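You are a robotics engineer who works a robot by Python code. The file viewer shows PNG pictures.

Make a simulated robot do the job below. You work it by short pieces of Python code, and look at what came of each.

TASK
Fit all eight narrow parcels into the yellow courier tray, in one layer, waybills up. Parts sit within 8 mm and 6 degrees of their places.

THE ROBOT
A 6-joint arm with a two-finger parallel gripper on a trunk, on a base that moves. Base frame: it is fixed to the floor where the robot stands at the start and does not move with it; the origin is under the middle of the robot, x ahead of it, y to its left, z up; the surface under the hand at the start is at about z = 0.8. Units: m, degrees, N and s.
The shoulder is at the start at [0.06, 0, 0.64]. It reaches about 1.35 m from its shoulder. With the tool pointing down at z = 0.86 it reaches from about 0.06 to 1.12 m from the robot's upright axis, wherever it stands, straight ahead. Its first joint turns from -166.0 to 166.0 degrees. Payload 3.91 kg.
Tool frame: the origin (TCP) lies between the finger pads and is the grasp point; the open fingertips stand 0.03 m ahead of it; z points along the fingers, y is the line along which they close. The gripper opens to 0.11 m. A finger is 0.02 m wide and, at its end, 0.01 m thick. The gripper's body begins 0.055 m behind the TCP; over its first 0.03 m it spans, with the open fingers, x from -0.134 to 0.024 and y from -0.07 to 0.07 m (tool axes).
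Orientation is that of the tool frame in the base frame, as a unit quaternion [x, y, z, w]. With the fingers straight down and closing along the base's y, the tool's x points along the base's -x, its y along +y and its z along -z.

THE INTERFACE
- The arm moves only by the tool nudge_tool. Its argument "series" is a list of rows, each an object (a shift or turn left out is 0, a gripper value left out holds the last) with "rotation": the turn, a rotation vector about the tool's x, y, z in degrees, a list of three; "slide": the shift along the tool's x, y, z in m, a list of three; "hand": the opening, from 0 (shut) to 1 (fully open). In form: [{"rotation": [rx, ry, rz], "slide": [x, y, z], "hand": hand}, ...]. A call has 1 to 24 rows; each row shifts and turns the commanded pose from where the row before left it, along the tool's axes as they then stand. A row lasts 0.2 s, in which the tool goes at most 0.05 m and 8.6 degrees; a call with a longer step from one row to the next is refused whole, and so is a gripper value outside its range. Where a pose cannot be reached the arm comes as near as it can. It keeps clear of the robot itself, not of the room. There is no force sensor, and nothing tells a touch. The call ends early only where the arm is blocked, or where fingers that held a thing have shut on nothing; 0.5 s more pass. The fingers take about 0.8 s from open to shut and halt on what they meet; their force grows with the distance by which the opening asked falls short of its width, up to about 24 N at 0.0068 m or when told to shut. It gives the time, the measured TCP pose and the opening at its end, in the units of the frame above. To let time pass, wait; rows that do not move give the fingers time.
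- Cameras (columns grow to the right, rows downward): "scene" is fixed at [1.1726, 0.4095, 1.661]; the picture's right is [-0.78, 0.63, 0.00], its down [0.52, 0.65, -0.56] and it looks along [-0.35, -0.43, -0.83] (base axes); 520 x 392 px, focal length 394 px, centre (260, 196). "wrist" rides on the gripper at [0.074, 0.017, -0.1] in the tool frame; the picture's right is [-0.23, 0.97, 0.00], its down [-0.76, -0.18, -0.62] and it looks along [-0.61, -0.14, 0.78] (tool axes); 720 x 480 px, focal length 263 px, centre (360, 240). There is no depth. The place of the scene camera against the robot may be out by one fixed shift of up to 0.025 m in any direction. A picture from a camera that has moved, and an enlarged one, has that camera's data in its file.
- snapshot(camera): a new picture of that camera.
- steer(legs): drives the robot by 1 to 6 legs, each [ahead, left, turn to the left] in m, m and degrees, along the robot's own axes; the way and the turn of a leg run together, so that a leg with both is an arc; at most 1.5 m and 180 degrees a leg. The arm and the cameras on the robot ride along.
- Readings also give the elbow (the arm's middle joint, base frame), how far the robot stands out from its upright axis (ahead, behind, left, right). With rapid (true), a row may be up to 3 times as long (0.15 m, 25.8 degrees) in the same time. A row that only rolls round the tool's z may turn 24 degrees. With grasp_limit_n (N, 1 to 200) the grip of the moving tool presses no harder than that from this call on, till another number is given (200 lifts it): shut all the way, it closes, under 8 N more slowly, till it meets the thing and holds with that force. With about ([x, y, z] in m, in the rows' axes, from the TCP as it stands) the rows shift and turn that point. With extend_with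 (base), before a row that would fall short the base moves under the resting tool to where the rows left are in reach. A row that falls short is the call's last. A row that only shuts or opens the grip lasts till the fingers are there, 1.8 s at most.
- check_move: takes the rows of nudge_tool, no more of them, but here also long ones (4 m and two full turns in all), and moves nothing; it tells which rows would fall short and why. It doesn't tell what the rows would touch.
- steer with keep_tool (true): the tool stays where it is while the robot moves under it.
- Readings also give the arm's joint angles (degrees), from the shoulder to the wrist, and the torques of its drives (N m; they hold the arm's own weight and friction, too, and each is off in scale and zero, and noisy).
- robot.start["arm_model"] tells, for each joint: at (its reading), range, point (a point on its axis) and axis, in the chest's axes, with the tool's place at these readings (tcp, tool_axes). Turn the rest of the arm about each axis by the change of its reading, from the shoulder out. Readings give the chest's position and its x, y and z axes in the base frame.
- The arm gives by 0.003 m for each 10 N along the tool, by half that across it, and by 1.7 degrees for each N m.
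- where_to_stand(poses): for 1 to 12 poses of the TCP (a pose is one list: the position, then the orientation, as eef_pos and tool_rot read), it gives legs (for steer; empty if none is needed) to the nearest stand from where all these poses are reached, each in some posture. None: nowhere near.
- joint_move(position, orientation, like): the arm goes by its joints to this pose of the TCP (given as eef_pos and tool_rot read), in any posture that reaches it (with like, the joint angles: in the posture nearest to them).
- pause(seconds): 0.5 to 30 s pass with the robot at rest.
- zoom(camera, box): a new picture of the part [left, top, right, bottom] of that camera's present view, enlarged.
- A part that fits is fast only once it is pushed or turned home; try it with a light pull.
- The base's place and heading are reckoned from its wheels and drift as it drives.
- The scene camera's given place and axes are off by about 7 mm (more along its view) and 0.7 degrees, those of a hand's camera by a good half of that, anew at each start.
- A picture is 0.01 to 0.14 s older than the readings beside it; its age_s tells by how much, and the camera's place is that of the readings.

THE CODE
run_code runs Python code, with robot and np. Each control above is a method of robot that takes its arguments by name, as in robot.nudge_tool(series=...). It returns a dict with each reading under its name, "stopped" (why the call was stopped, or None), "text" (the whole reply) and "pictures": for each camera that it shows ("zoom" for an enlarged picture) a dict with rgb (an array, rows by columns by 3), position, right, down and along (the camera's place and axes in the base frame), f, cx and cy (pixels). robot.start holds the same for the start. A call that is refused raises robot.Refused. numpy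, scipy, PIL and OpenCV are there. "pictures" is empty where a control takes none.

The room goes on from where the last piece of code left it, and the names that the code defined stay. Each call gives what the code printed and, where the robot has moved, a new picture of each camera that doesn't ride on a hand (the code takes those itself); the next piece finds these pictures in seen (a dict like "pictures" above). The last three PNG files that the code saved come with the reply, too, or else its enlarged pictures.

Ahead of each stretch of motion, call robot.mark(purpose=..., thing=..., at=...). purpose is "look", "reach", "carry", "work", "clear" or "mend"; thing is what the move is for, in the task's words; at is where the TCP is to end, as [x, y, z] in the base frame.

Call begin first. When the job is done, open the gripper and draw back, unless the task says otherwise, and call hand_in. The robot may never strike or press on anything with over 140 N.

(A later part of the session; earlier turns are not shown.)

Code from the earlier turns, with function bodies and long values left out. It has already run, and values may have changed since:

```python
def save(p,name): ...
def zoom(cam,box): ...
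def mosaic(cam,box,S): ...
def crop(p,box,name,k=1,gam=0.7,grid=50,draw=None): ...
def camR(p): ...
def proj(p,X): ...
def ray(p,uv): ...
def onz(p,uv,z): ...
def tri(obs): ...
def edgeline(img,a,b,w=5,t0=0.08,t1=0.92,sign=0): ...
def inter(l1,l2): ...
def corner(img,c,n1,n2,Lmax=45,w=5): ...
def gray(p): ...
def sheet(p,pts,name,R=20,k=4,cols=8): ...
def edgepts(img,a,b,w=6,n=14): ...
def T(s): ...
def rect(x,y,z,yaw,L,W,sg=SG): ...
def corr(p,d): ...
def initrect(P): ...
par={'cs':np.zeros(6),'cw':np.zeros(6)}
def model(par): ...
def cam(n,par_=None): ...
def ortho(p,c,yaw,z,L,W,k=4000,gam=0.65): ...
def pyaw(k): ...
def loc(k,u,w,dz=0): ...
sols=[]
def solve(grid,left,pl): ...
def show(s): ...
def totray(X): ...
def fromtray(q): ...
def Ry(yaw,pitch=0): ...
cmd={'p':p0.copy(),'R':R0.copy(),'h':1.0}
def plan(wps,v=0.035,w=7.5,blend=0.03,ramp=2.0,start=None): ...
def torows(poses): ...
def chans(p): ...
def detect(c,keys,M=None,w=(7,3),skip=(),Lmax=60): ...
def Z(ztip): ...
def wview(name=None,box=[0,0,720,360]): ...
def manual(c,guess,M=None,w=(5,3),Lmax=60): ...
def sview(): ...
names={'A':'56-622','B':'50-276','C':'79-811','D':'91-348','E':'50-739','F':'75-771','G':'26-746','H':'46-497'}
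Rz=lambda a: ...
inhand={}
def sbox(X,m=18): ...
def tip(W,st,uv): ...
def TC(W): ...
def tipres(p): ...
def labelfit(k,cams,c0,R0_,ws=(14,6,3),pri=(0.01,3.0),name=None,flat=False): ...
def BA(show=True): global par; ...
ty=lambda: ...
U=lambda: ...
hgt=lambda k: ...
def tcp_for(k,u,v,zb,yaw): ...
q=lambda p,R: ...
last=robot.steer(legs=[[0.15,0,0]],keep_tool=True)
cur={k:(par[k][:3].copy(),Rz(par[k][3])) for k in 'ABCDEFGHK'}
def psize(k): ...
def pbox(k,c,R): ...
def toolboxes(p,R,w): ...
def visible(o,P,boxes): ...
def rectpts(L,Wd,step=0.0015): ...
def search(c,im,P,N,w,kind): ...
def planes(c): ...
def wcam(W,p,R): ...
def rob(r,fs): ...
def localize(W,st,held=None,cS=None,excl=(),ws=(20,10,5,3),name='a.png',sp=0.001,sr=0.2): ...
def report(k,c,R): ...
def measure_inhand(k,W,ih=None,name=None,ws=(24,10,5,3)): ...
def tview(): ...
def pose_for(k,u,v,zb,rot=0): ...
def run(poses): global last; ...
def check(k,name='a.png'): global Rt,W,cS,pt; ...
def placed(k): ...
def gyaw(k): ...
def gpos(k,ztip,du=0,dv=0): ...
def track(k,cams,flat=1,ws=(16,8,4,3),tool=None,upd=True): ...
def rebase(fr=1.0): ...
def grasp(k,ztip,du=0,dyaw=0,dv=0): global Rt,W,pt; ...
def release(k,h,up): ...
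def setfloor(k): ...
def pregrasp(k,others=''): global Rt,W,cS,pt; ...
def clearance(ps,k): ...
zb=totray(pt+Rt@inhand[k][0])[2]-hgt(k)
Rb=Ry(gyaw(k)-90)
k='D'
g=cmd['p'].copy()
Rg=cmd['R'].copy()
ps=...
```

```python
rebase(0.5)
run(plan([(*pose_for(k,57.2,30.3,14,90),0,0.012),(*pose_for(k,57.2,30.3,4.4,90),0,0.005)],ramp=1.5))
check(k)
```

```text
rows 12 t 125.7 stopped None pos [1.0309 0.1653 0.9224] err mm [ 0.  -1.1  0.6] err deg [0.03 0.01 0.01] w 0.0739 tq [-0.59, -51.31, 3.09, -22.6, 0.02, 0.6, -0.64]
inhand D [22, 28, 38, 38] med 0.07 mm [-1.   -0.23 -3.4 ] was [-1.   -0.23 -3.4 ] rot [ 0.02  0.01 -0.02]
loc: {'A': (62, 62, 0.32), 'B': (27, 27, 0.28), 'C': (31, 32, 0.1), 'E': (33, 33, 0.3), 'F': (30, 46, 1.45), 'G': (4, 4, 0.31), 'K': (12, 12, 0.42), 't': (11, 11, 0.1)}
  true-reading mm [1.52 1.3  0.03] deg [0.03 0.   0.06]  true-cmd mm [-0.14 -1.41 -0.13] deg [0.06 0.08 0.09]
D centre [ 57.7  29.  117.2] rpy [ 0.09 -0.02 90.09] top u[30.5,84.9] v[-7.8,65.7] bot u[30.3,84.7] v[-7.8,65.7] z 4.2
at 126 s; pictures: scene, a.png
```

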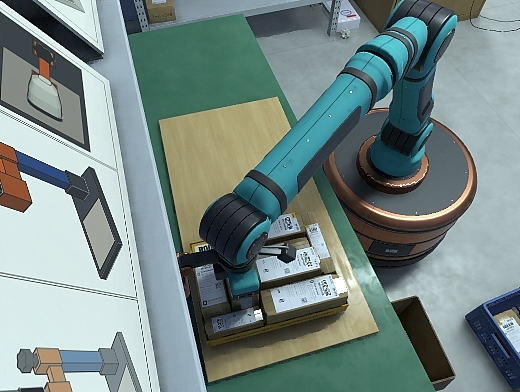

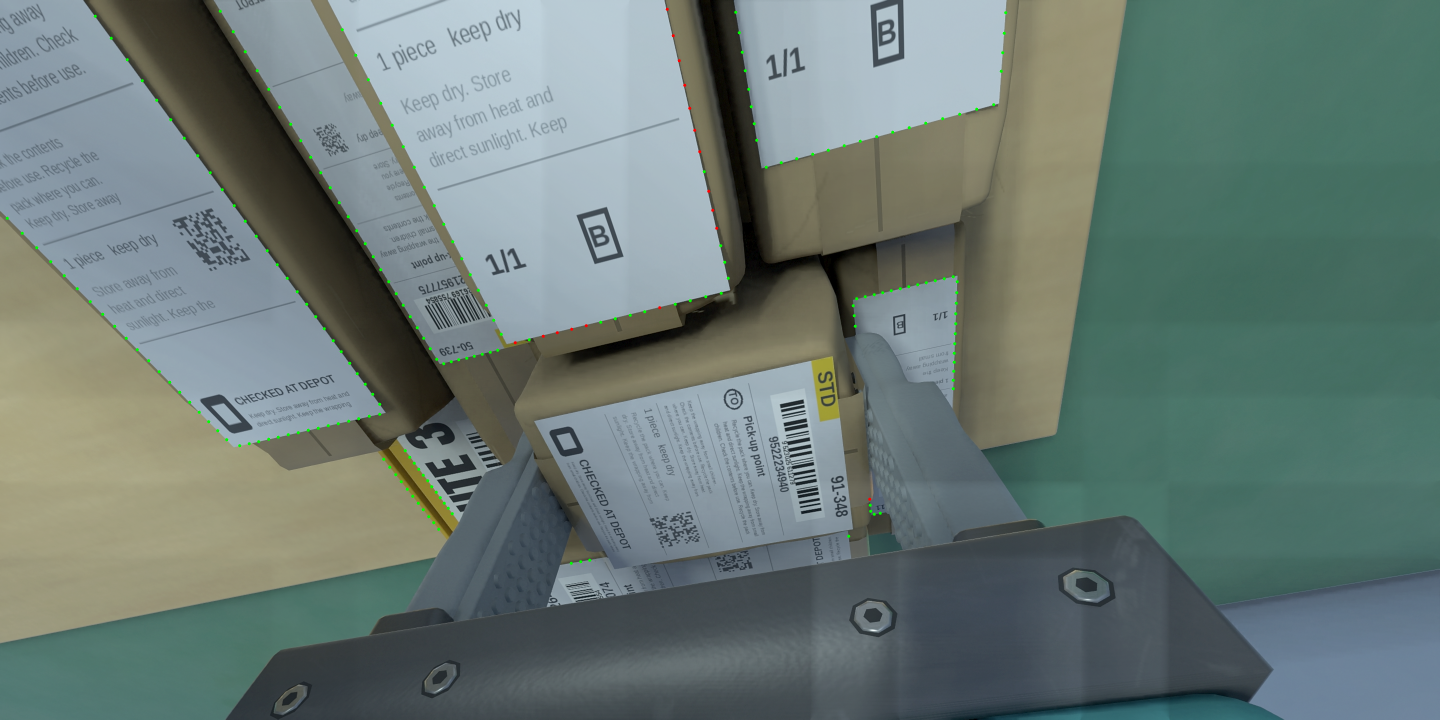

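```python
release('D',0.82,0.05)
e=fromtray([-130,-90,265])
robot.mark(purpose='clear',thing='yellow courier tray',at=e.tolist())
run(plan([(fromtray([25,15,195]),cmd['R'],0.9),(e,cmd['R'],1.0)]))
W=wview(); cS=corr(sview(),par['cs'])
pt,Rt=localize(W,last,None,None)
sol=sols[0]
for j in 'ABCDEFGH':
    track(j,[cS,wcam(W,pt,Rt)],tool=(pt,Rt),flat=0,ws=(8,4,3))
    i0,j0,a,b,r=sol[j]; print('    off grid place mm',np.round(totray(cur[j][0])[:2]-np.array([i0+a/2-7.5,j0+b/2-5.5])*U(),1))
track('K',[cS],tool=(pt,Rt),flat=2,upd=False,ws=(6,3))
crop(cS,[200,800,1400,1850],'b.png',grid=0)
```

```text
rows 5 t 127.6 stopped None pos [1.0298 0.1657 0.971 ] err mm [-1.   0.7 -0.7] err deg [-0.09  0.1  -0.03] w 0.0906 tq [-0.71, -49.92, 3.2, -22.31, 0.08, 0.81, -0.64]
rows 10 t 130.0 stopped None pos [0.8108 0.1341 1.072 ] err mm [-0.8  1.1 -0.8] err deg [-0.03 -0.14 -0.17] w 0.1072 tq [-0.99, -28.72, 2.89, -21.97, 0.04, 0.71, -0.6]
loc: {'A': (106, 106, 0.55), 'B': (65, 65, 0.35), 'D': (7, 16, 1.75), 'E': (72, 72, 0.35), 'F': (57, 57, 0.43), 'H': (72, 72, 0.14), 'K': (30, 30, 0.17), 't': (72, 72, 0.36)}
  true-reading mm [0.5  0.46 0.63] deg [-0.02 -0.07  0.09]  true-cmd mm [-1.43 -0.08 -0.78] deg [ 0.03 -0.21 -0.09]
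track A [[31, 22, 84, 79], [31, 22, 84, 79]] moved mm [0.07 0.14 0.23] deg [ 0.19 -0.04 -0.02]
A centre [-28.3 -75.5  93. ] rpy [ 0.19  0.05 -0.09] top u[-103.3,46.6] v[-102.8,-48.3] bot u[-103.4,46.6] v[-102.5,-48.0] z 4.3
    off grid place mm [0.3 0.9]
track B [[84, 84, 12, 31], [84, 14, 31, 1]] moved mm [ 0.14 -0.03  0.12] deg [-0.03  0.03  0.01]
B centre [-58.5  77.4  85. ] rpy [ 0.02  0.04 90.  ] top u[-143.0,26.0] v[50.2,104.6] bot u[-143.0,25.9] v[50.2,104.5] z 4.3
    off grid place mm [-1.2  1. ]
track C [[18, 6, 55, 55]] moved mm [-0.01  0.13  0.4 ] deg [ 0.14 -0.18  0.04]
C centre [86.6 87.5 65.1] rpy [ 0.2  -0.1   0.09] top u[30.8,142.5] v[69.8,105.2] bot u[30.9,142.6] v[70.0,105.4] z 4.4
    off grid place mm [0.7 1.5]
track D [[22, 31, 38, 41], [0, 15, 17, 0]] moved mm [-0.42  0.39 -0.05] deg [ 0.15 -0.25  0.06]
D centre [ 57.1  29.1 117.2] rpy [-0.17 -0.24 90.15] top u[29.9,84.4] v[-7.6,65.9] bot u[30.2,84.7] v[-7.2,66.4] z 4.0
    off grid place mm [-0.2  0.5]
track E [[11, 14, 2, 55], [13, 18, 52, 55]] moved mm [-0.06 -0.06 -0.16] deg [ 0.02 -0.04  0.  ]
E centre [-10.  -27.5  76.9] rpy [ 0.04 -0.03  0.08] top u[-104.1,84.0] v[-45.2,-9.8] bot u[-104.0,84.1] v[-45.2,-9.7] z 4.0
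    off grid place mm [-0.5  1.2]
track F [[31, 24, 79, 79], [15, 31, 24, 48]] moved mm [-0.05 -0.06 -0.19] deg [ 0.03 -0.02  0.  ]
F centre [-39.7  19.6 109.1] rpy [ 0.04 -0.    0.03] top u[-105.1,25.6] v[-7.6,46.8] bot u[-105.1,25.6] v[-7.5,46.9] z 4.0
    off grid place mm [-1.5  0.5]
track G [[22, 31, 62, 66]] moved mm [-0.09 -0.24 -0.67] deg [0.08 0.07 0.01]
G centre [115.7  10.1 100.4] rpy [ -0.09   0.04 -90.11] top u[88.4,142.9] v[-45.8,65.9] bot u[88.2,142.8] v[-45.7,66.0] z 3.4
    off grid place mm [1.  0.5]
track H [[12, 15, 30, 55], [12, 18, 52, 55]] moved mm [-0.02 -0.06 -0.05] deg [ 0.02  0.17 -0.05]
H centre [-124.5  -30.2   71.1] rpy [ -0.16  -0.06 -90.31] top u[-142.5,-106.5] v[-105.2,44.8] bot u[-142.7,-106.7] v[-105.3,44.8] z 4.0
    off grid place mm [-0.3 -1.5]
track K [[17, 26, 4, 53]] moved mm [ 0.09  0.15 -0.  ] deg [ 0.    0.   -0.01]
at 130 s; pictures: scene, a.png, b.png
```

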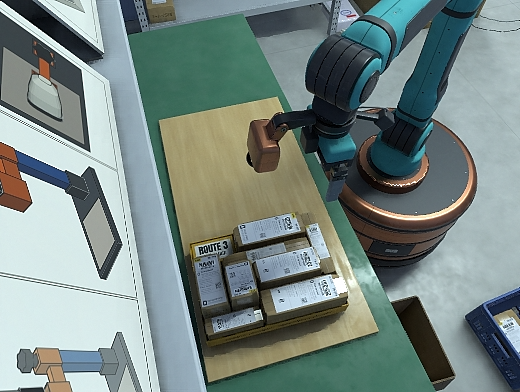

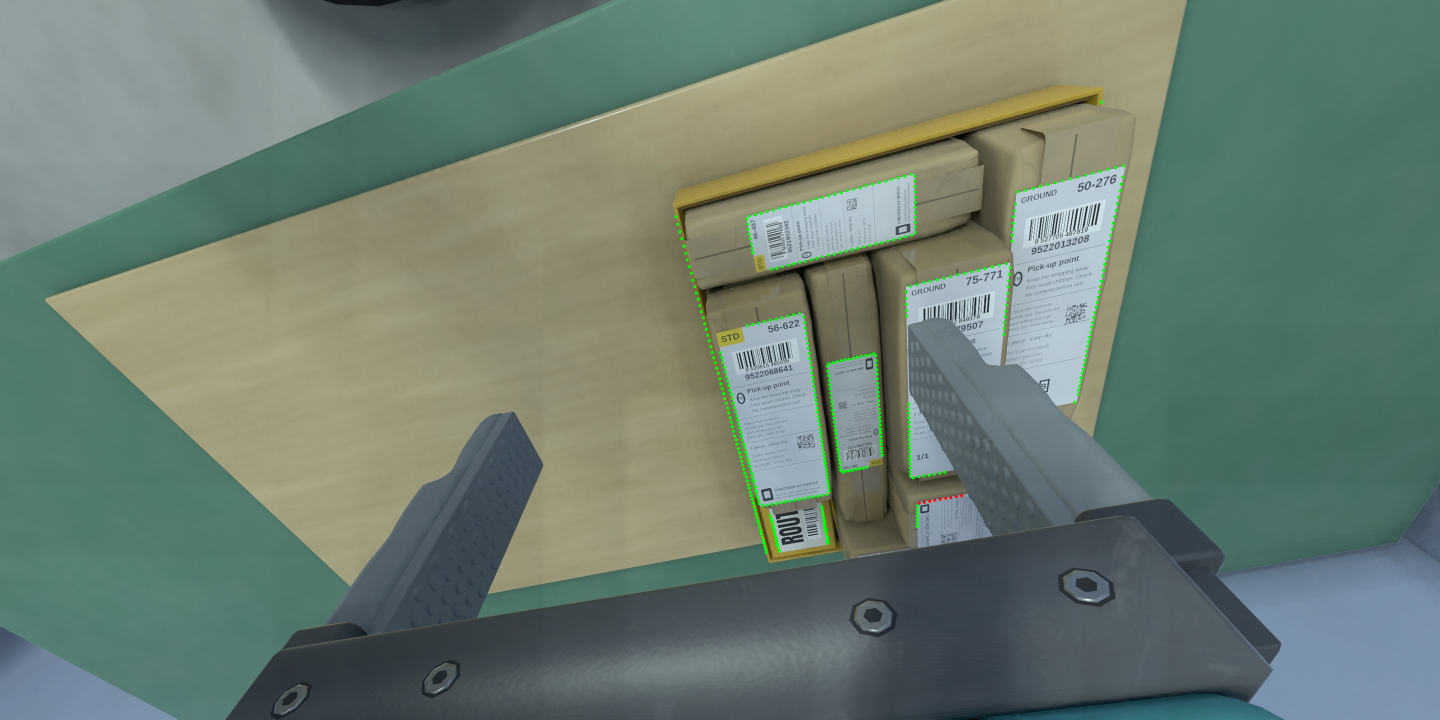

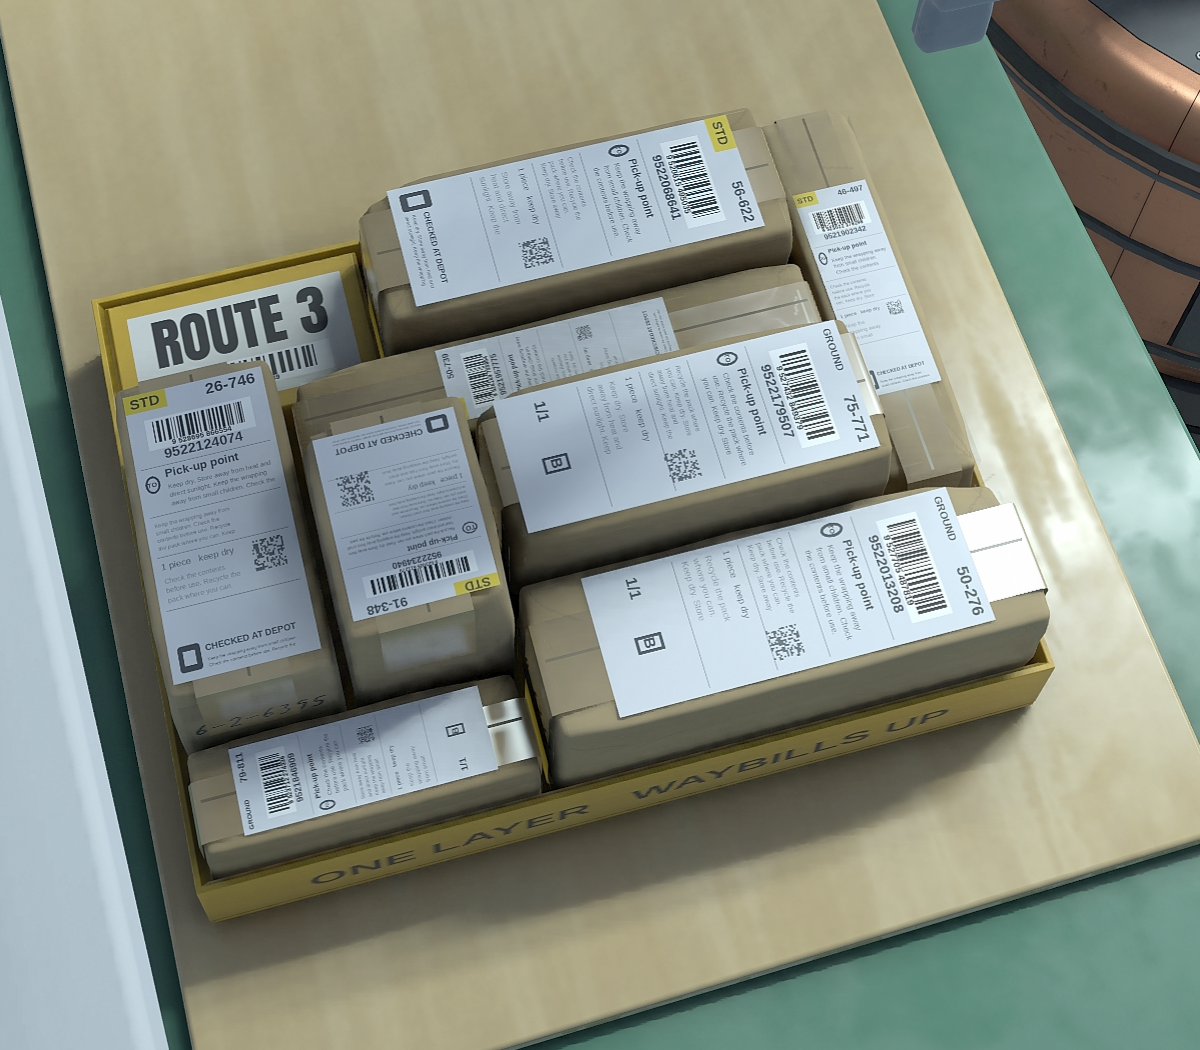

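Request:
hand_in()

```text
Handed in.
```

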